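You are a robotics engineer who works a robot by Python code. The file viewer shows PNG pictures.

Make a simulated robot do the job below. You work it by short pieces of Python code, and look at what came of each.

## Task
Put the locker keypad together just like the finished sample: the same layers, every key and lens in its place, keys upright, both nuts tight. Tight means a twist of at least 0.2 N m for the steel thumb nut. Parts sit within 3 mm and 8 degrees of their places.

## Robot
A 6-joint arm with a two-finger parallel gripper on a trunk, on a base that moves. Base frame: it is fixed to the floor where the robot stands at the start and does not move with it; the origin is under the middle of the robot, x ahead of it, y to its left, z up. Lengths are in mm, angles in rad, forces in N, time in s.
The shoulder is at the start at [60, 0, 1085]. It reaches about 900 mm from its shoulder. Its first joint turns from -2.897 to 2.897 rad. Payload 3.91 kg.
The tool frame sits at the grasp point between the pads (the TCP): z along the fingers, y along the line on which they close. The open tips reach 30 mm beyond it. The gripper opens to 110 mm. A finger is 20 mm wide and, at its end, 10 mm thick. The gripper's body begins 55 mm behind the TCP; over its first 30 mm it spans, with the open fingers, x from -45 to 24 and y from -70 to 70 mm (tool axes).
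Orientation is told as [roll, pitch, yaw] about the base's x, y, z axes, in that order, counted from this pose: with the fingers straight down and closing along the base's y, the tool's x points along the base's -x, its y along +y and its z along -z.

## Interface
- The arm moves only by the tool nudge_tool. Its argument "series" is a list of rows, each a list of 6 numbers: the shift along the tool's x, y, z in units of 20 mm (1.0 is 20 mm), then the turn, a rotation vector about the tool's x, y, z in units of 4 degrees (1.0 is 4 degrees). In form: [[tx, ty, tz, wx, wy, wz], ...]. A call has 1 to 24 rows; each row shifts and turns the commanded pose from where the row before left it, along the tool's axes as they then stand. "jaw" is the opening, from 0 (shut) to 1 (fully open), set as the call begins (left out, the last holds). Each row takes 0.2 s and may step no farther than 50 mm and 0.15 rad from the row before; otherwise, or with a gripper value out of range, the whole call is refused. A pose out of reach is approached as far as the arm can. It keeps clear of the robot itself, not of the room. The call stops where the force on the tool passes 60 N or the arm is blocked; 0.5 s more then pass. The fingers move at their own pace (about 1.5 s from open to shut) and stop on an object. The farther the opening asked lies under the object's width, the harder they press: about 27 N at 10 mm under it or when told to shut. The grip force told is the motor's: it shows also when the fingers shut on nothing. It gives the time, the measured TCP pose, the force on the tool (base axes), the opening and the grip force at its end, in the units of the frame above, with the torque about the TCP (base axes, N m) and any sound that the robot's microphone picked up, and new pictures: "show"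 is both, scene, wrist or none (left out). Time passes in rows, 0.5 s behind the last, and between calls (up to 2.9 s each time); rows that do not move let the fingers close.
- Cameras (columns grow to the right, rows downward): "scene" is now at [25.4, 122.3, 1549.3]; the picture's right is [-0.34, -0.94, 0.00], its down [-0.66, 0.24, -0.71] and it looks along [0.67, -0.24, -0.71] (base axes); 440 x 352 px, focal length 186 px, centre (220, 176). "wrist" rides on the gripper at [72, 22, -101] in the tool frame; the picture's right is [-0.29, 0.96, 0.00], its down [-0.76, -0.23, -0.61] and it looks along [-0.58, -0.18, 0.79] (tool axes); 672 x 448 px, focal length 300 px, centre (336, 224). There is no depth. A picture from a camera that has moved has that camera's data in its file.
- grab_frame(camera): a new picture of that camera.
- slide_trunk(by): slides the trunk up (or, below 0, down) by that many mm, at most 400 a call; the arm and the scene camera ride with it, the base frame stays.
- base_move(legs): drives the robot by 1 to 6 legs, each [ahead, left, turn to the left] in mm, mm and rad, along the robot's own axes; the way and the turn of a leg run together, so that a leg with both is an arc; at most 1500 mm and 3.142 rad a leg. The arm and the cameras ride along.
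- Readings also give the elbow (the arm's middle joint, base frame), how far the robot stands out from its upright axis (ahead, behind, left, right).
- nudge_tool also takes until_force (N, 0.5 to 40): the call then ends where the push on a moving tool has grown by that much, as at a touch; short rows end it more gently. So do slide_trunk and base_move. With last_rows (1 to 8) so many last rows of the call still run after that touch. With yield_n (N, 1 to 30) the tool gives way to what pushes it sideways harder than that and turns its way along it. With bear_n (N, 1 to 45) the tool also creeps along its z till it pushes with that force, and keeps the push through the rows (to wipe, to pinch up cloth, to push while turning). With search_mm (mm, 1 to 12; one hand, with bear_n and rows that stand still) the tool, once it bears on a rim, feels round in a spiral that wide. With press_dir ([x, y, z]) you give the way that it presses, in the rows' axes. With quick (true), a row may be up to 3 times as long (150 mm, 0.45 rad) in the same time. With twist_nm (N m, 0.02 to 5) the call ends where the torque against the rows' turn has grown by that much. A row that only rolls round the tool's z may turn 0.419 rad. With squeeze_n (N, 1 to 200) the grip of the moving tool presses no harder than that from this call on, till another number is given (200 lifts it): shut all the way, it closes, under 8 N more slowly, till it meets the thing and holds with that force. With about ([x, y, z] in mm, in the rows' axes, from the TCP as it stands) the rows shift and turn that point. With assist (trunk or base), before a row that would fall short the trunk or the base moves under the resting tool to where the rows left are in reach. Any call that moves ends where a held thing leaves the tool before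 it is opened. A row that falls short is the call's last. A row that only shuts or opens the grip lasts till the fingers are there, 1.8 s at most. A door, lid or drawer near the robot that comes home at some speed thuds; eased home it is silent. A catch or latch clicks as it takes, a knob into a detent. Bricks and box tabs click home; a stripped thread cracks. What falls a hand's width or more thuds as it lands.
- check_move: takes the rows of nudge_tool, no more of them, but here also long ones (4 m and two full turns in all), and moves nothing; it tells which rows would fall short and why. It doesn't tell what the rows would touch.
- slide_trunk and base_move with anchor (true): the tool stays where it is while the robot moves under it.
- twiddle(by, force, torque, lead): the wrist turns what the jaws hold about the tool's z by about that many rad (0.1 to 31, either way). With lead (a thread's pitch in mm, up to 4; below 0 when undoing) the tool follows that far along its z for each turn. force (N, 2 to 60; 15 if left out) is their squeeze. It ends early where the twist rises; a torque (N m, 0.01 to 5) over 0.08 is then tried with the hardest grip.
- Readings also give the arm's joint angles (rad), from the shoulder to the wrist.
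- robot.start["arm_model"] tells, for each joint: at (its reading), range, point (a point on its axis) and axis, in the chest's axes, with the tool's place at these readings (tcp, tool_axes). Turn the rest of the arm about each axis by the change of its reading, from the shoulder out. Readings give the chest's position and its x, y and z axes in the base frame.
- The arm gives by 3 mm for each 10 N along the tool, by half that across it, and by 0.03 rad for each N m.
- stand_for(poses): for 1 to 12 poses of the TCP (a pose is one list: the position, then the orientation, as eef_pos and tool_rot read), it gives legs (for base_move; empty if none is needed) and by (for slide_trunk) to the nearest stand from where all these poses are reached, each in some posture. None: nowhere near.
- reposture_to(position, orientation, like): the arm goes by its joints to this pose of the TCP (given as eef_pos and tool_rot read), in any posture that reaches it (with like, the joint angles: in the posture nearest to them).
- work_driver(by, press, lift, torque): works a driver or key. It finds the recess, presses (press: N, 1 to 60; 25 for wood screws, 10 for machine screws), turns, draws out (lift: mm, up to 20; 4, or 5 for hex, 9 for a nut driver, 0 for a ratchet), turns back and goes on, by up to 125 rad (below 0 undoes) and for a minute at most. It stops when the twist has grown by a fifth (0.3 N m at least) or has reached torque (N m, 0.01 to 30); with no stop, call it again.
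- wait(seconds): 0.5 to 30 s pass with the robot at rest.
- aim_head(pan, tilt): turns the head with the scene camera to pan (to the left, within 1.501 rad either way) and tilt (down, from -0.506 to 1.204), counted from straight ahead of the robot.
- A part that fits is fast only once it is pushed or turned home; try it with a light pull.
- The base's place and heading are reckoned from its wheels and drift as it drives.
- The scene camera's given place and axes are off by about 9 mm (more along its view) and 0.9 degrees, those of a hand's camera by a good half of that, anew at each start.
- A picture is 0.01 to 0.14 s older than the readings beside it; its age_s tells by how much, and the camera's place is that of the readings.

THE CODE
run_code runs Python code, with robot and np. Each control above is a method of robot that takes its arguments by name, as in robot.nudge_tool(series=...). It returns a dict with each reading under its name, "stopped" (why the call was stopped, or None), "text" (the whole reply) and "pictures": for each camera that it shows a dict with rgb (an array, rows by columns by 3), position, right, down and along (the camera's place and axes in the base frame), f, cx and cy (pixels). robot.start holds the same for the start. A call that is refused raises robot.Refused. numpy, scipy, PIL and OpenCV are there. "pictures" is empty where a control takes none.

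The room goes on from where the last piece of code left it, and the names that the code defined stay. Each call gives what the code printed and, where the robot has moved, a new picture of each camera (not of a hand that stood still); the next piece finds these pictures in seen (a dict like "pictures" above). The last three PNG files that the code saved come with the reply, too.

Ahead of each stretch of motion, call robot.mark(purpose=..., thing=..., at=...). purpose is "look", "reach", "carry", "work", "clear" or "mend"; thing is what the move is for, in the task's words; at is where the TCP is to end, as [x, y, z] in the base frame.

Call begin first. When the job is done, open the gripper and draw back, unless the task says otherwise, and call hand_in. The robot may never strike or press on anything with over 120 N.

Request:
begin()

```text
The code runs in /workdir/runs/start0.
time: 0.0
eef_pos: [361.9, -165.4, 1150.5]
tool_rot: [0.001, 0.001, 0.001]
wrist_force: [-0.4, 0.3, -0.9]
ft_torque: [0.01, -0.01, 0.01]
finger_gap: 110.1
finger_force: 0.0
joint angles: [0.503, 0.136, 0.0, 1.627, 0.0, 1.379, -0.503]
elbow: [78.3, -8.8, 1447.6]
trunk travel left (down, up): [-525.0, 65.0]
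robot x, y, heading: [5.3, -0.6, -0.003]
stands out: [414.0, 296.0, 296.0, 296.0]
chest position: [0.8, -0.1, 1084.4]
chest axes: [[1.0, 0.0, -0.0002], [0.0, 1.0, -0.0002], [0.0002, 0.0002, 1.0]]
head pan, tilt: [-0.347, 0.784]
at 0 s; pictures: scene, wrist
```

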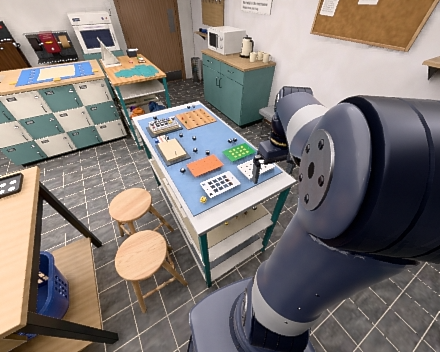

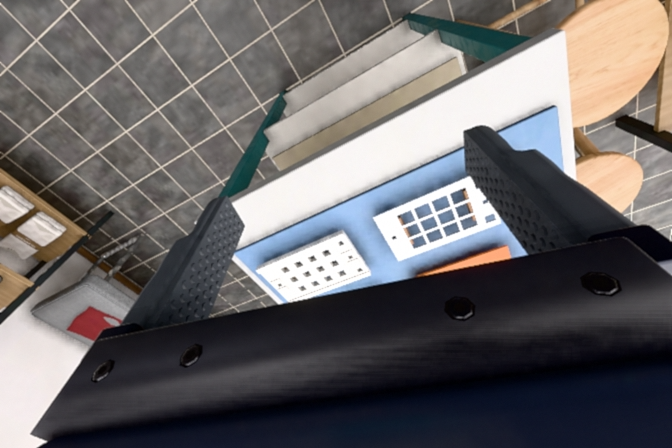

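```python
import numpy as np, json
from PIL import Image
s=robot.start
print({k:(v if k not in('pictures','text') else None) for k,v in s.items()})
for c,p in s['pictures'].items():
    print(c,{k:(v if k!='rgb' else v.shape) for k,v in p.items()})
im=Image.fromarray(s['pictures']['scene']['rgb'])
im.crop((120,80,320,260)).resize((1200,1080),Image.LANCZOS).save('a.png')
import os; print(os.getcwd())
```

```text
{'stopped': None, 'text': None, 'time': 0.0, 'eef_pos': [361.9, -165.4, 1150.5], 'tool_rot': [0.001, 0.001, 0.001], 'wrist_force': [-0.4, 0.3, -0.9], 'ft_torque': [0.01, -0.01, 0.01], 'finger_gap': 110.1, 'finger_force': 0.0, 'joint angles': [0.503, 0.136, 0.0, 1.627, 0.0, 1.379, -0.503], 'elbow': [78.3, -8.8, 1447.6], 'trunk travel left (down, up)': [-525.0, 65.0], 'robot x, y, heading': [5.3, -0.6, -0.003], 'stands out': [414.0, 296.0, 296.0, 296.0], 'chest position': [0.8, -0.1, 1084.4], 'chest axes': [[1.0, 0.0, -0.0002], [0.0, 1.0, -0.0002], [0.0002, 0.0002, 1.0]], 'head pan, tilt': [-0.347, 0.784], 'pictures': None, 'arm_model': {'at': [0.50318, 0.13648, 0.0, 1.627, 0.0, 1.37811, -0.50318], 'range': [[-2.86234, 2.86234], [-1.46608, 2.05949], [0.0, 0.0], [0.03491, 2.6529], [-2.86234, 2.86234], [-2.00713, 2.00713], [-3.00197, 3.00197]], 'point': [[59.8, -0.2, -165.5], [59.8, -0.2, 0.2], [72.7, -7.4, 108.4], [77.0, -9.8, 364.9], [164.5, -57.9, 314.9], [360.9, -166.0, 271.1], [360.9, -166.0, 201.1]], 'axis': [[0.0002, 0.0002, -1.0], [0.4822, 0.8761, 0.0003], [0.0, 0.0, 0.0], [0.4822, 0.8761, 0.0003], [0.8599, -0.4733, -0.1913], [0.4822, 0.8761, 0.0002], [0.0003, 0.0001, -1.0]], 'slides': [False, False, False, False, False, False, False], 'tcp': [361.0, -166.0, 66.1], 'tool_axes': [[-1.0, 0.0, -0.0003], [0.0, 1.0, 0.0001], [0.0003, 0.0001, -1.0]]}}
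scene {'position': array([  25.4,  122.3, 1549.3]), 'right': array([-3.403e-01, -9.403e-01,  2.000e-04]), 'down': array([-0.664 ,  0.2401, -0.7082]), 'along': array([ 0.6658, -0.2411, -0.7061]), 'f': 185.7, 'cx': 220.0, 'cy': 176.0, 'age_s': 0.041, 'rgb': (352, 440, 3)}
wrist {'position': array([ 290.6, -144.6, 1251. ]), 'right': array([2.904e-01, 9.569e-01, 2.000e-04]), 'down': array([ 0.7594, -0.2306,  0.6084]), 'along': array([ 0.5823, -0.1765, -0.7936]), 'f': 300.4, 'cx': 336.0, 'cy': 224.0, 'age_s': 0.029, 'rgb': (448, 672, 3)}
/workdir/runs/start0
at 0 s; pictures: a.png
```

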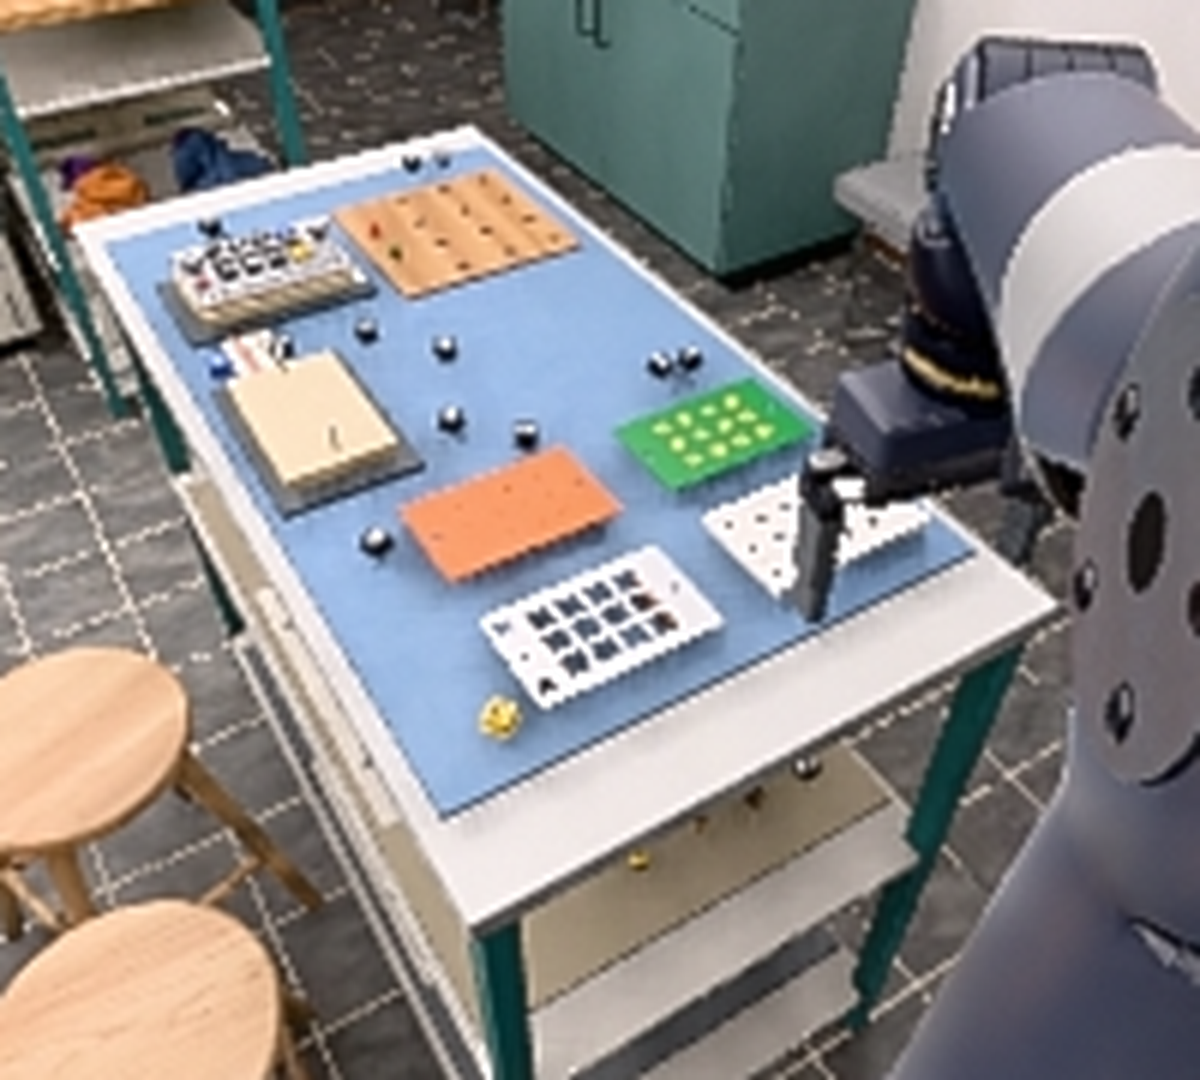

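```python
def ray(p,u,v):
    d=p['along']+p['right']*(u-p['cx'])/p['f']+p['down']*(v-p['cy'])/p['f']
    return np.array(p['position'],float), d/np.linalg.norm(d)
def tri(obs):
    A=np.zeros((3,3));b=np.zeros(3)
    for p,u,v in obs:
        o,d=ray(p,u,v);M=np.eye(3)-np.outer(d,d);A+=M;b+=M@o
    X=np.linalg.solve(A,b)
    return X,[float(np.linalg.norm(np.cross(X-ray(p,u,v)[0],ray(p,u,v)[1]))) for p,u,v in obs]
def onz(p,u,v,z):
    o,d=ray(p,u,v);return o+d*(z-o[2])/d[2]
def proj(p,X):
    r=np.asarray(X,float)-p['position'];w=r@p['along']
    return np.stack([p['cx']+p['f']*(r@p['right'])/w,p['cy']+p['f']*(r@p['down'])/w],-1)
S0=s['pictures']['scene'];W0=s['pictures']['wrist']
np.set_printoptions(precision=1,suppress=True)
print(tri([(S0,198.8,234.2),(W0,565,30)]))
print(tri([(S0,296.7,180.8),(W0,232,198)]))
print(tri([(S0,120+443/6,80+818/6),(W0,555,105)]))
for z in (780,800,820):
  print(z,[onz(S0,u,v,z) for u,v in[(198.8,234.2),(296.7,180.8),(198.3,101.2),(132,118)]])
Image.fromarray(W0['rgb']).resize((1344,896),Image.LANCZOS).save('a.png')
Image.fromarray(S0['rgb']).resize((1320,1056),Image.LANCZOS).save('b.png')
```

```text
(array([390. ,  79.9, 870.3]), [1.21650726358295, 1.2165072635827296])
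(array([ 329.5, -220.1, 1139. ]), [19.439350097204315, 19.439350097204205])
(array([470.3,  77.9, 875.9]), [0.870822010313588, 0.8708220103137805])
780 [array([437. ,  73.8, 780. ]), array([ 565. , -539.7,  780. ]), array([1804. , -294.3,  780. ]), array([1666.2,  327.7,  780. ])]
800 [array([426.3,  75.1, 800. ]), array([ 551. , -522.5,  800. ]), array([1757.8, -283.5,  800. ]), array([1623.6,  322.4,  800. ])]
820 [array([415.6,  76.3, 820. ]), array([ 537. , -505.3,  820. ]), array([1711.5, -272.7,  820. ]), array([1580.9,  317. ,  820. ])]
at 0 s; pictures: a.png, b.png
```

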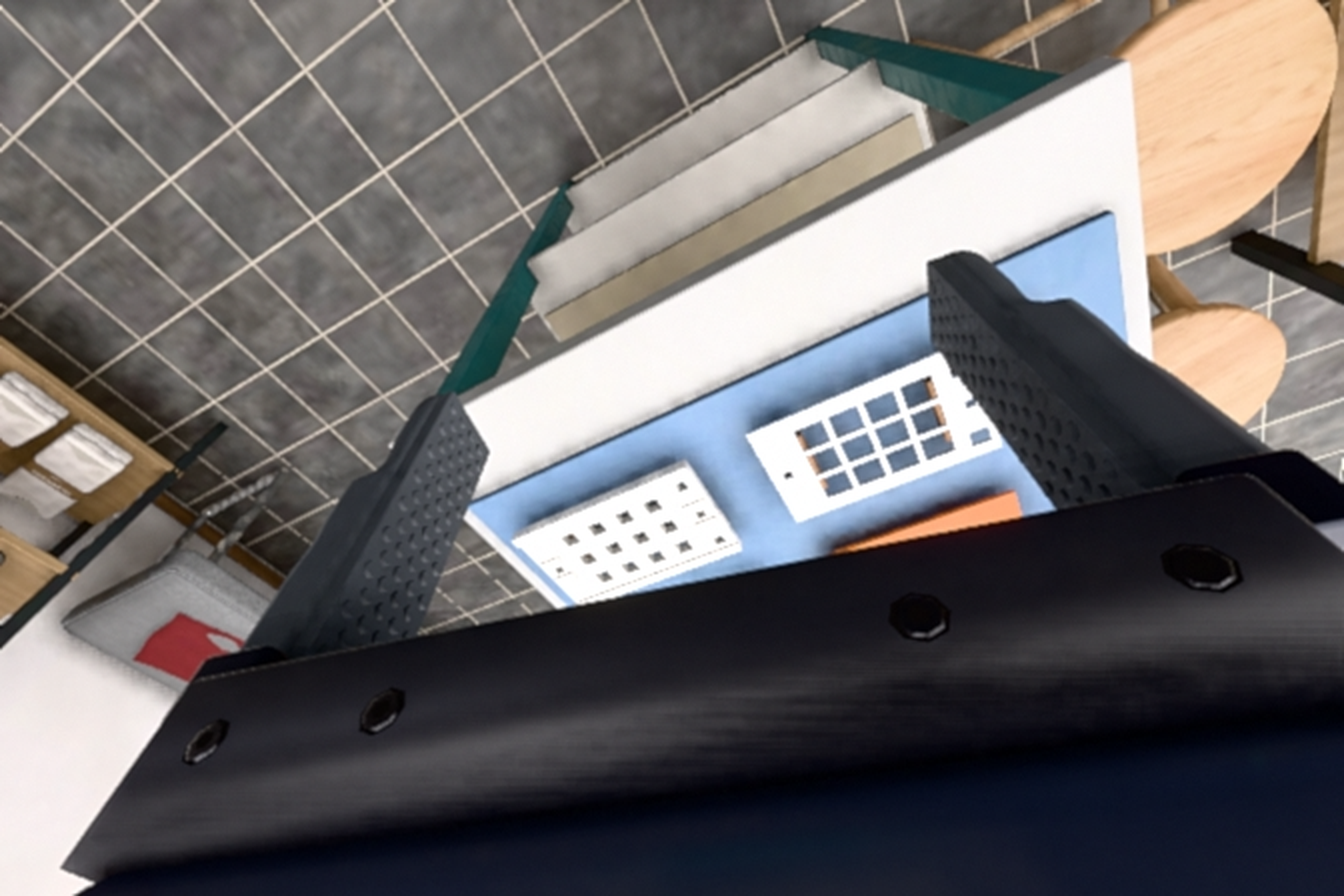

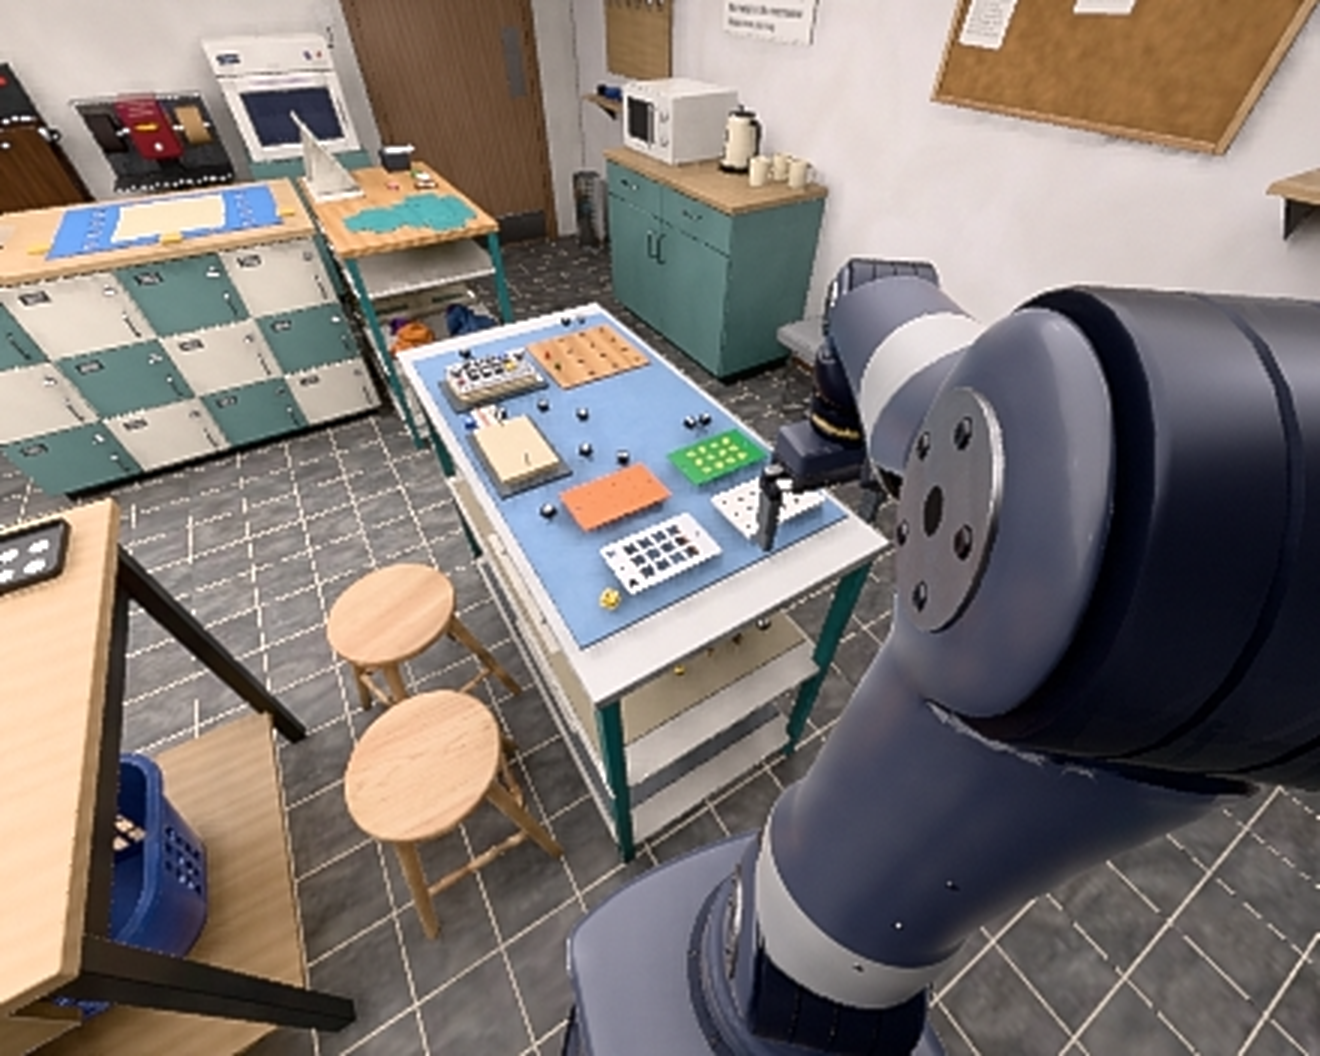

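```python
import cv2
def ortho(p,z,x0,x1,y0,y1,res=1.0,R=None,org=(0,0)):
    # image up = +x, left = +y
    xs=np.arange(x1,x0,-res);ys=np.arange(y1,y0,-res)
    X,Y=np.meshgrid(xs,ys,indexing='ij')
    if R is not None:
        c,s_=np.cos(R),np.sin(R);X,Y=org[0]+c*X-s_*Y,org[1]+s_*X+c*Y
    P=np.stack([X,Y,np.full_like(X,z)],-1)
    uv=proj(p,P).astype(np.float32)
    w=(P-p['position'])@p['along']
    uv[w<=0]=-100
    return cv2.remap(p['rgb'],uv[...,0]-0.5,uv[...,1]-0.5,cv2.INTER_CUBIC)
print([onz(S0,u,v,873) for u,v in[(198.8,234.2),(296.7,180.8),(198.3,101.2),(132,118)]])
Image.fromarray(ortho(S0,875,300,1700,-600,400,1.2)).save('a.png')
Image.fromarray(ortho(S0,0,-500,3000,-2500,1500,4)).save('b.png')
for n,(u,v) in dict(st1=(423/3,765/3),st2=(391/3,613/3)).items(): print(n,onz(S0,u,v,450))
for n,(u,v) in dict(cab=(722/3,380/3),cab2=(780/3,360/3),leg=(628/3,860/3),legR=(790/3,755/3)).items(): print(n,onz(S0,u,v,0))
```

```text
[array([387.2,  79.7, 873. ]), array([ 499.8, -459.6,  873. ]), array([1589., -244.,  873.]), array([1467.9,  302.9,  873. ])]
st1 [601.6 407.2 450. ]
st2 [1009.3  459.2  450. ]
cab [ 2431.4 -1102.7     0. ]
cab2 [ 2519.2 -1501.1     0. ]
leg [423.2  61.9   0. ]
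legR [ 517.4 -442.6    0. ]
at 0 s; pictures: a.png, b.png
```

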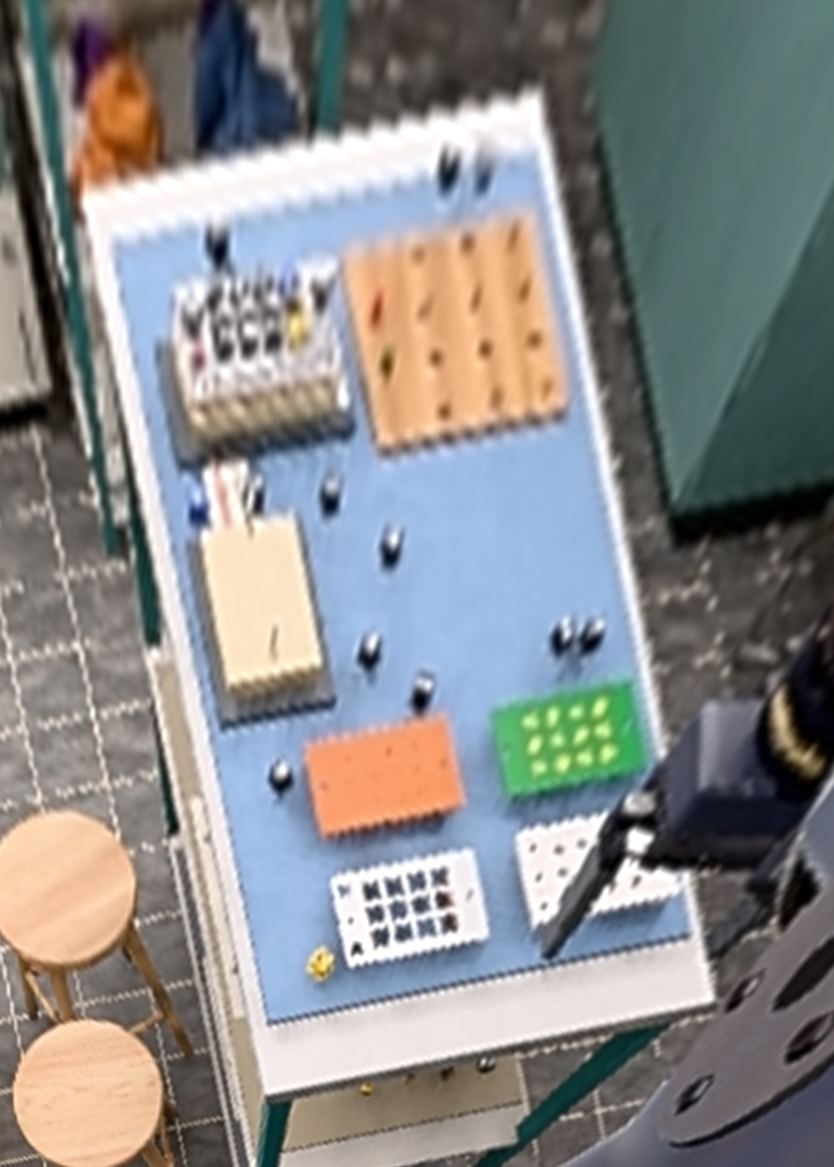

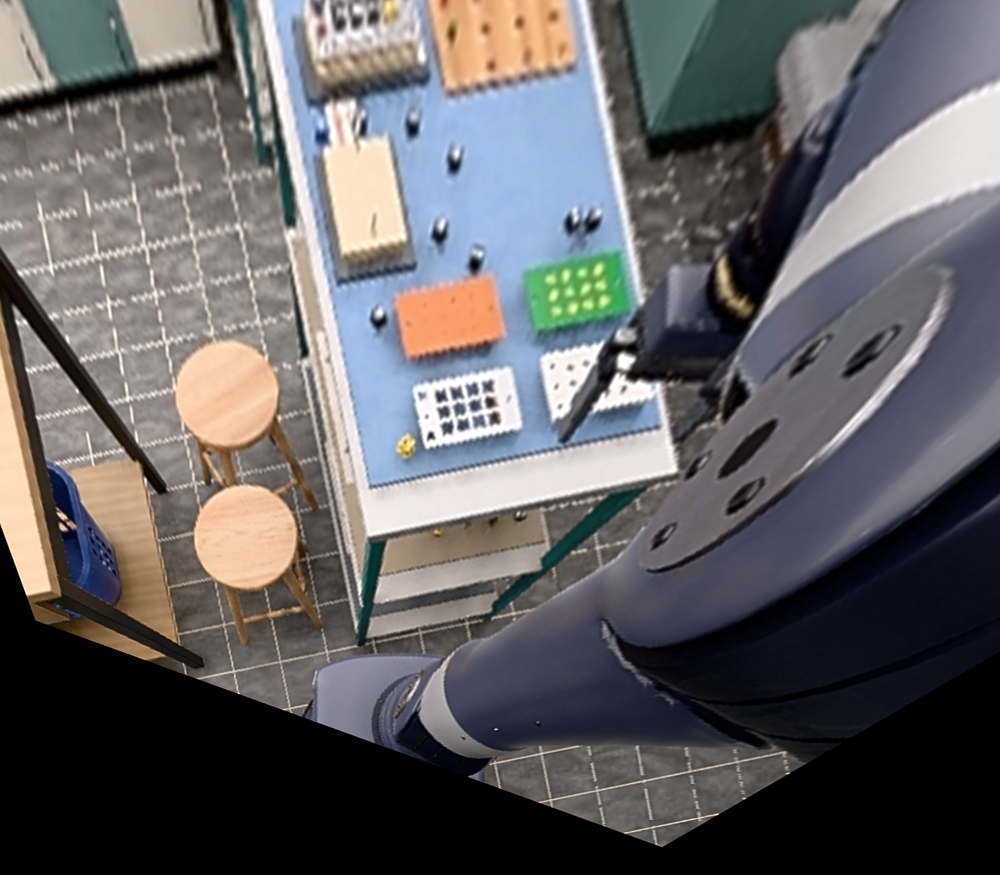

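```python
robot.mark(purpose="look",thing="floor beside the table",at=[362,-165,1150])
r=robot.aim_head(pan=-1.1,tilt=0.75)
S1=r['pictures']['scene']
Image.fromarray(S1['rgb']).resize((1320,1056),Image.LANCZOS).save('a.png')
Image.fromarray(ortho(W0,0,-1000,2500,-3000,1000,4)).save('b.png')
Image.fromarray(ortho(S1,0,-1000,2500,-3000,1000,4)).save('c.png')
```

```text
at 2 s; pictures: scene, wrist, a.png, b.png, c.png
```

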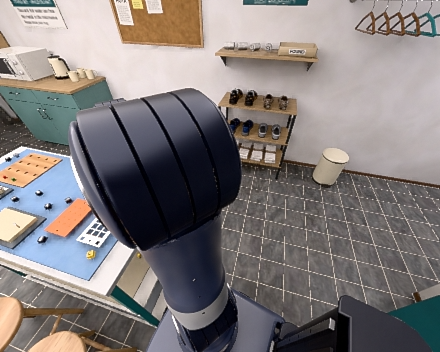

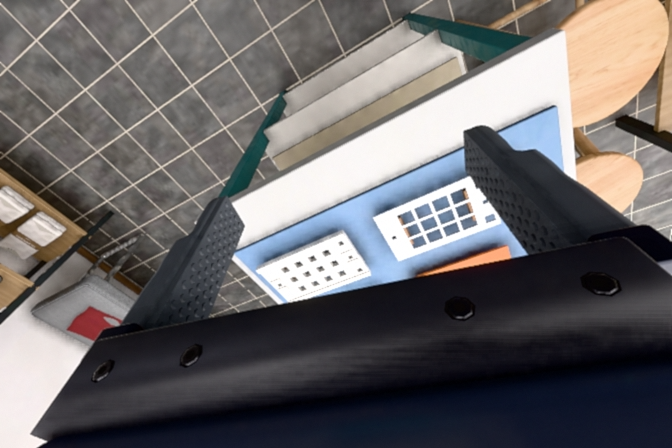

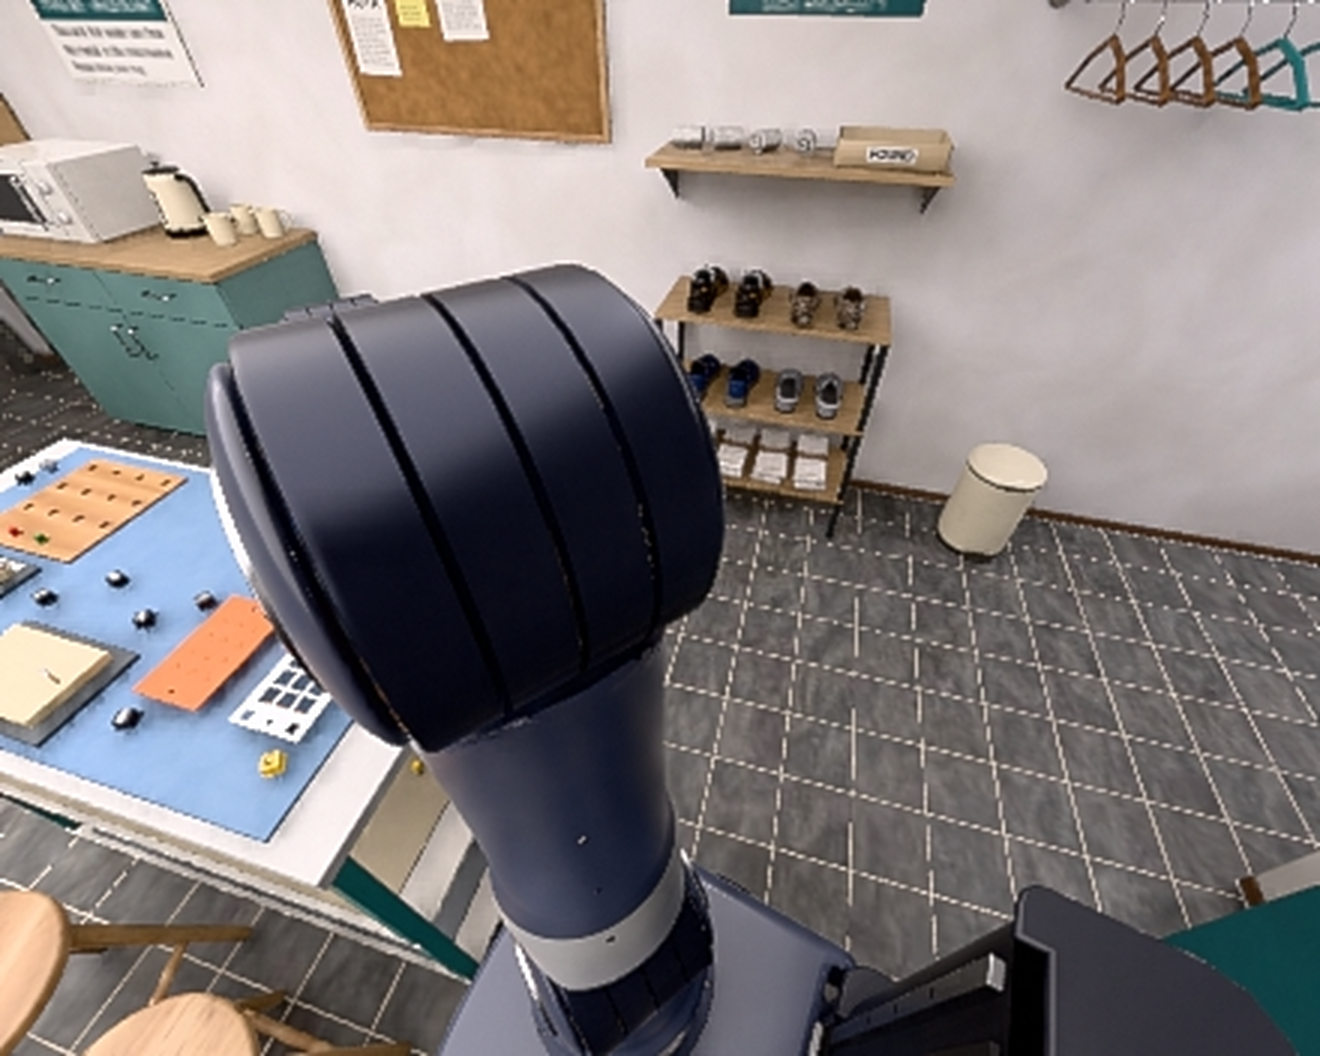

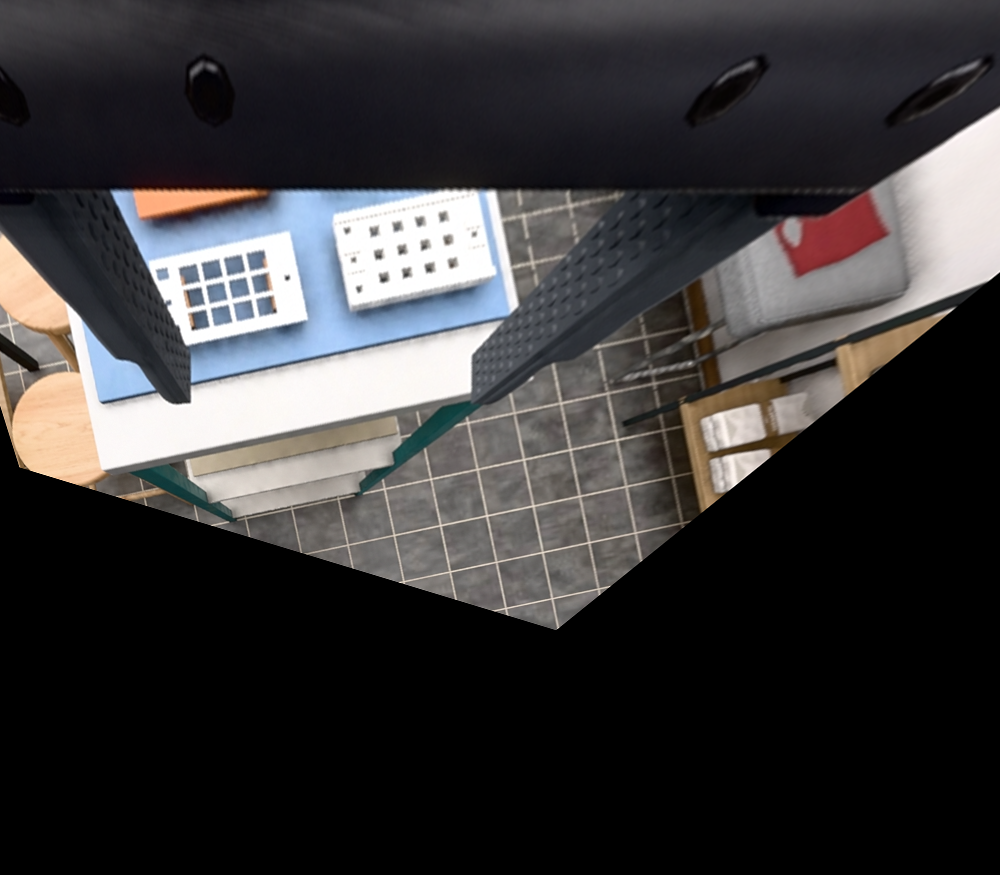

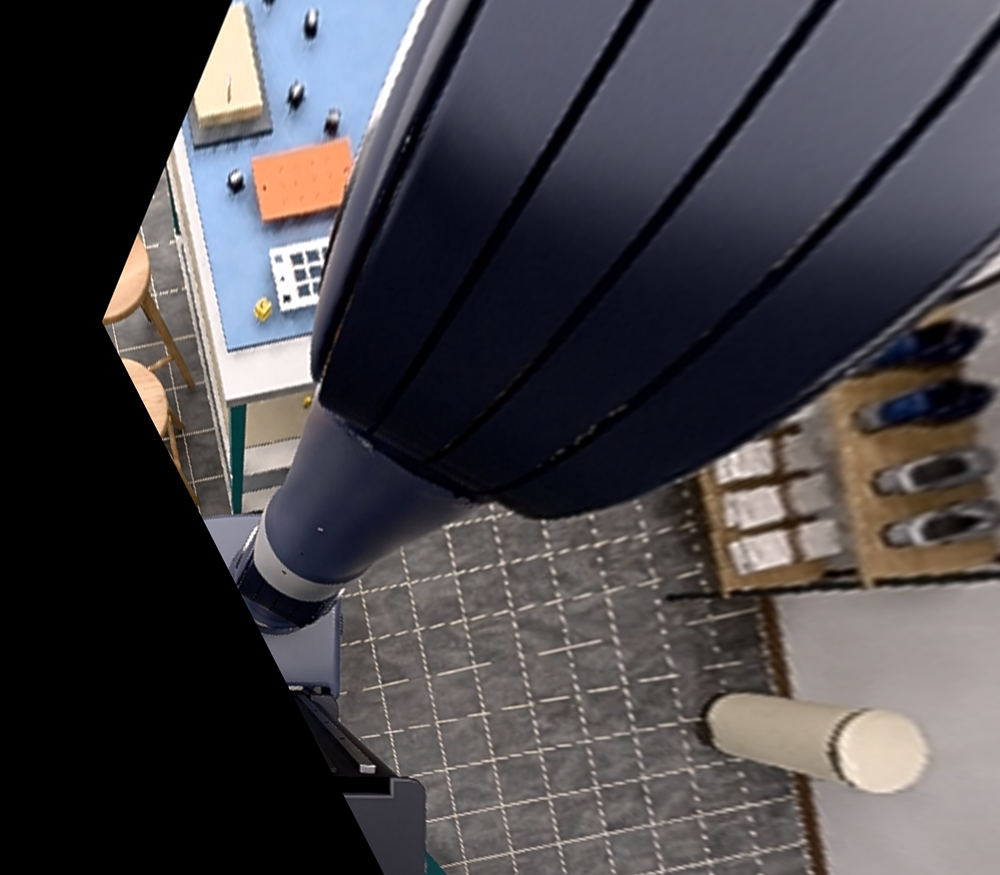

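```python
def c6(u,v): return 120+u/6,80+v/6
pts=dict(post1=(c6(330,449),905),post2=(c6(281,370),905),fixA=(c6(287,518),876),fixB=(c6(424,466),876),fixC=(c6(215,390),876),
 sample=(c6(260,262),925),yellow=(c6(500,718),885),face=(c6(600,625),885),guide=(c6(800,520),890),pcb=(c6(715,432),885),mat=(c6(512,513),885),
 nutA=(c6(412,163),885),nutB=(c6(443,160),885),k=(c6(209,228),885),wood=(c6(455,232),885))
A=np.array([499.8,-459.6]);U=np.array([1589-499.8,-244+459.6]);U/=np.linalg.norm(U);N=np.array([-U[1],U[0]])
print(np.degrees(np.arctan2(U[1],U[0])))
for n,((u,v),z) in pts.items():
    P=onz(S0,u,v,z);print(n,P,'along %.0f in %.0f'%((P[:2]-A)@U,(P[:2]-A)@N))
for poses in ([[950,85,930,0,0,1.77]],[[950,85,930,0,0,0]],[[880,75,930,0,0,1.77],[1030,105,930,0,0,1.77]]):
    try:
        r=robot.stand_for(poses=poses);print(r['text'] if r else r)
    except Exception as e: print(e)
```

```text
11.196587855281873
post1 [874.2  80.5 905. ] along 472 in 457
post2 [1017.8  104.1  905. ] along 618 in 452
fixA [826.1 132.9 876. ] along 435 in 518
fixB [856.3  -0.8 876. ] along 439 in 381
fixC [1049.5  172.4  876. ] along 662 in 513
sample [1204.5   95.4  925. ] along 799 in 408
yellow [535.7  17.1 885. ] along 128 in 461
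face [599.  -85.4 885. ] along 170 in 348
guide [ 652.9 -292.6  890. ] along 183 in 134
pcb [ 799.9 -276.8  885. ] along 330 in 121
mat [753.7 -57.6 885. ] along 327 in 345
nutA [1476.9 -134.4  885. ] along 1022 in 129
nutB [1471.7 -175.8  885. ] along 1008 in 90
k [1385.   141.3  885. ] along 985 in 418
wood [1272.4 -140.5  885. ] along 820 in 163
legs: None
by: None
legs: None
by: None
legs: None
by: None
at 2 s; pictures: scene, wrist
```

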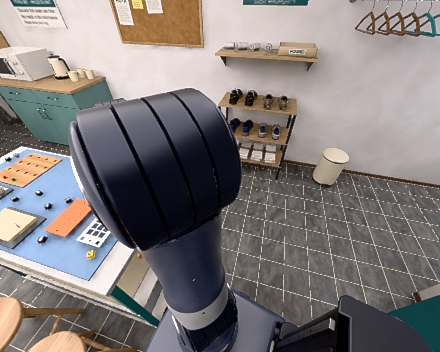

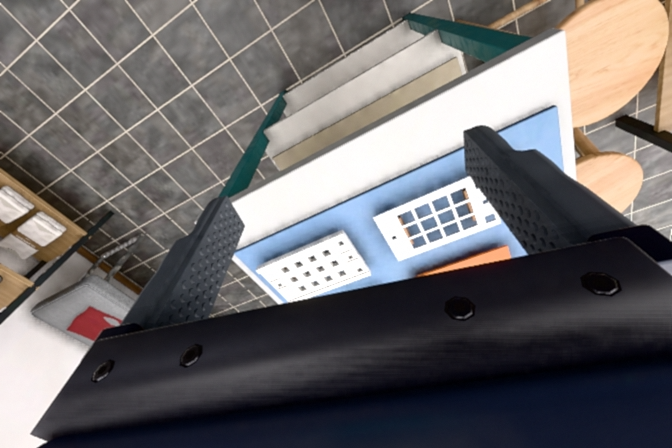

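```python
for al,inn in [(330,121),(450,121),(550,121),(550,250),(550,350),(550,400),(550,430),(472,457),(400,457),(800,160),(1000,120),(985,418)]:
    P=A+U*al+N*inn
    r=robot.stand_for(poses=[[P[0],P[1],920,0,0,1.0]]);print(al,inn,P,r['text'].replace('\n',' '))
r=robot.check_move(series=[[0,0,11,0,0,0],[-18,8,0,0,0,0],[-0.5,0,0,0,0,0],[-0.5,0,0,0,0,0],[-0.5,0,0,0,0,0],[-0.5,0,0,0,0,0],[-0.5,0,0,0,0,0],[-0.5,0,0,0,0,0]])
print(r['text'])
```

```text
330 121 [ 800.  -276.8] legs: [[150.0, -300.0, 0.0]] by: 0.0
450 121 [ 917.7 -253.5] legs: [[675.0, -750.0, 0.0]] by: 0.0
550 121 [1015.8 -234.1] legs: [[750.0, -750.0, 0.0]] by: 0.0
550 250 [ 990.8 -107.6] legs: [[975.0, -675.0, 0.0]] by: 0.0
550 350 [971.4  -9.5] legs: None by: None
550 400 [961.7  39.6] legs: None by: None
550 430 [955.8  69. ] legs: None by: None
472 457 [874.1  80.4] legs: None by: None
400 457 [803.4  66.4] legs: [[150.0, 300.0, 0.0]] by: 0.0
800 160 [1253.5 -147.3] legs: [[1050.0, -675.0, 0.0]] by: 0.0
1000 120 [1457.5 -147.7] legs: [[1200.0, -675.0, 0.0]] by: 0.0
985 418 [1384.9  141.7] legs: None by: None
would fall short: row 7, 8 (row 7: joint 3 at its end (1 is at the shoulder); short by 13.0 mm and 0.0 rad; no clear posture reaches the last pose from here; it does with the base 100.0 mm ahead and 0.0 to the left; it does with the tool turned by [0.0, -0.524, 0.0] rad about the base axes; with assist the robot looks for a place from which the rows are in reach)
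at 2 s; pictures: scene, wrist
```

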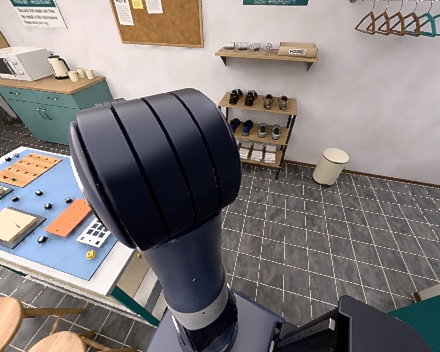

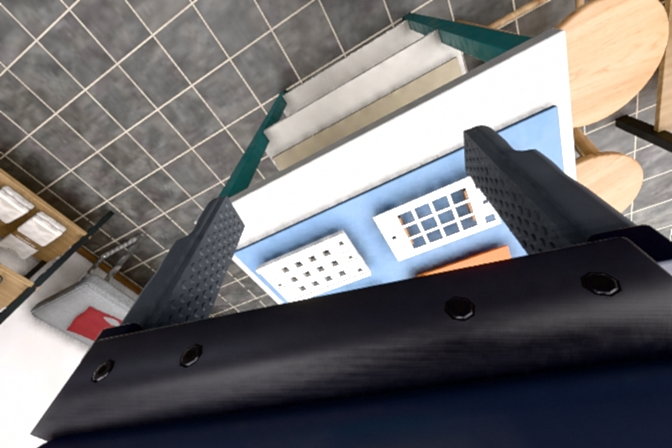

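```python
def leg(p0,h0,p1,h1):
    d=np.array(p1,float)-np.array(p0,float);c,s_=np.cos(h0),np.sin(h0)
    d=np.array([c*d[0]+s_*d[1],-s_*d[0]+c*d[1]]);t=h1-h0
    if abs(t)<1e-4: return [float(d[0]),float(d[1]),0.0]
    V=np.array([[np.sin(t),-(1-np.cos(t))],[1-np.cos(t),np.sin(t)]])/t
    a=np.linalg.solve(V,d);return [float(a[0]),float(a[1]),float(t)]
TH=np.arctan2(U[1],U[0])
p0=np.array([5.3,-0.6]);p1=A-400*U;p2=A-420*N;p3=A+200*U-420*N
legs=[leg(p0,-0.003,p1,TH),leg(p1,TH,p2,TH+np.pi/2),leg(p2,TH+np.pi/2,p3,TH+np.pi/2)]
print(legs)
robot.mark(purpose="reach",thing="keypad parts on the table",at=[*(A+710*U-60*N),1150])
robot.aim_head(pan=0.0,tilt=1.0)
r=robot.base_move(legs=legs);print(r['text'])
S2=r['pictures']['scene']
Image.fromarray(S2['rgb']).resize((1320,1056),Image.LANCZOS).save('a.png')
```

```text
[[50.1706265739745, -544.890980965738, 0.19841732306347906], [-15.707963267948843, -644.0264939859076, 1.5707963267948966], [-9.237055564881302e-14, -199.9999999999999, 0.0]]
time: 11.4
eef_pos: [867.8, -443.1, 1149.7]
tool_rot: [0.0, 0.0, 1.776]
wrist_force: [-0.1, -0.1, -0.2]
ft_torque: [0.02, 0.01, 0.01]
finger_gap: 110.1
finger_force: 0.1
joint angles: [0.503, 0.136, 0.0, 1.627, 0.0, 1.379, -0.503]
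elbow: [775.5, -750.8, 1451.9]
trunk travel left (down, up): [-525.0, 65.0]
robot x, y, heading: [781.7, -832.2, 1.774]
stands out: [414.0, 296.0, 296.0, 296.0]
chest position: [780.3, -831.5, 1085.3]
chest axes: [[-0.2025, 0.9793, -0.0002], [-0.9793, -0.2025, -0.0007], [-0.0007, 0.0001, 1.0]]
head pan, tilt: [-0.002, 1.002]
cut short: leg 2
at 11 s; pictures: scene, wrist, a.png
```

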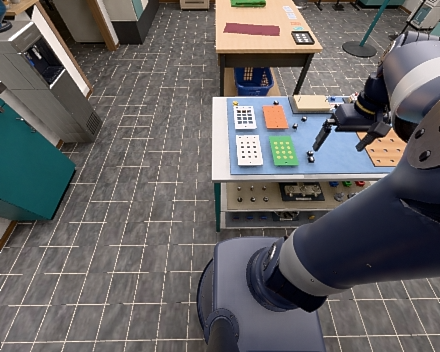

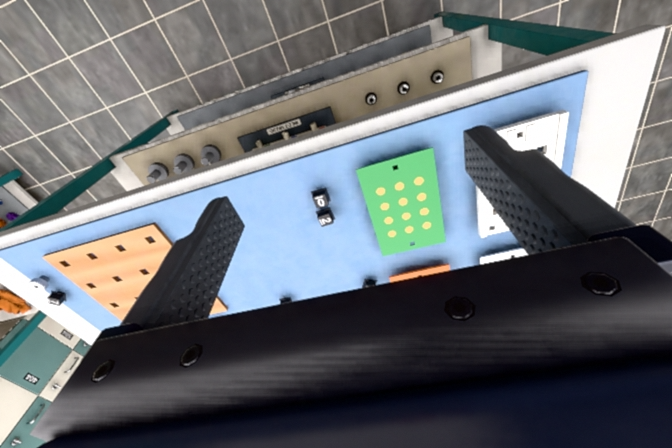

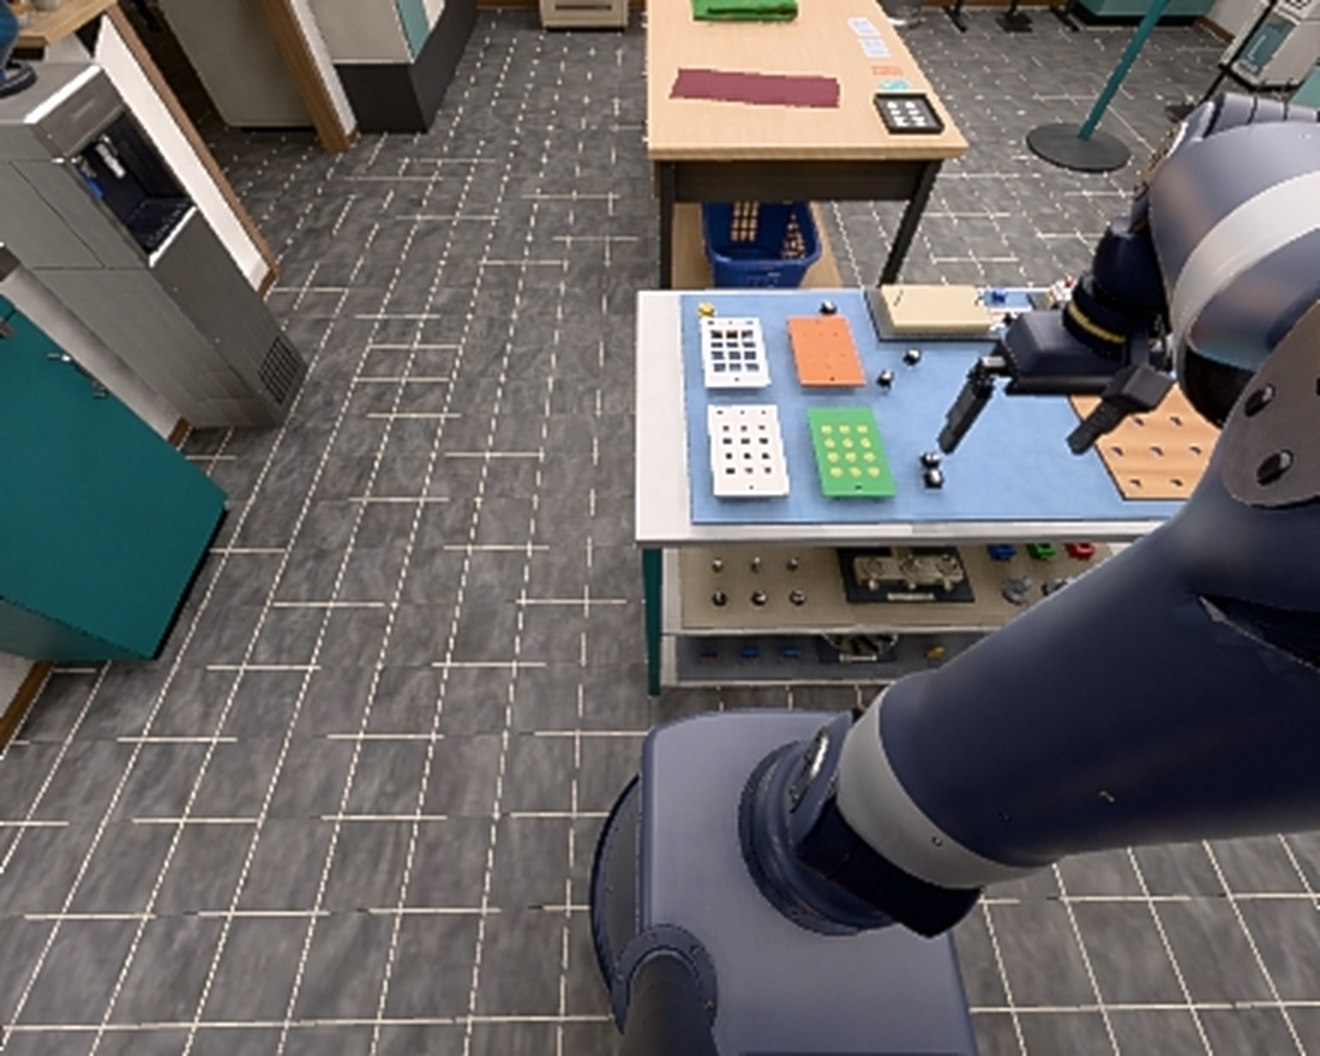

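```python
W2=seen['wrist'];S2=seen['scene']
Image.fromarray(W2['rgb']).crop((336,0,672,224)).resize((1344,896),Image.LANCZOS).save('a.png')
Image.fromarray(S2['rgb']).crop((200,160,320,250)).resize((1200,900),Image.LANCZOS).save('b.png')
Image.fromarray(W2['rgb']).crop((0,100,336,340)).resize((1344,960),Image.LANCZOS).save('c.png')
```

```text
at 11 s; pictures: a.png, b.png, c.png
```

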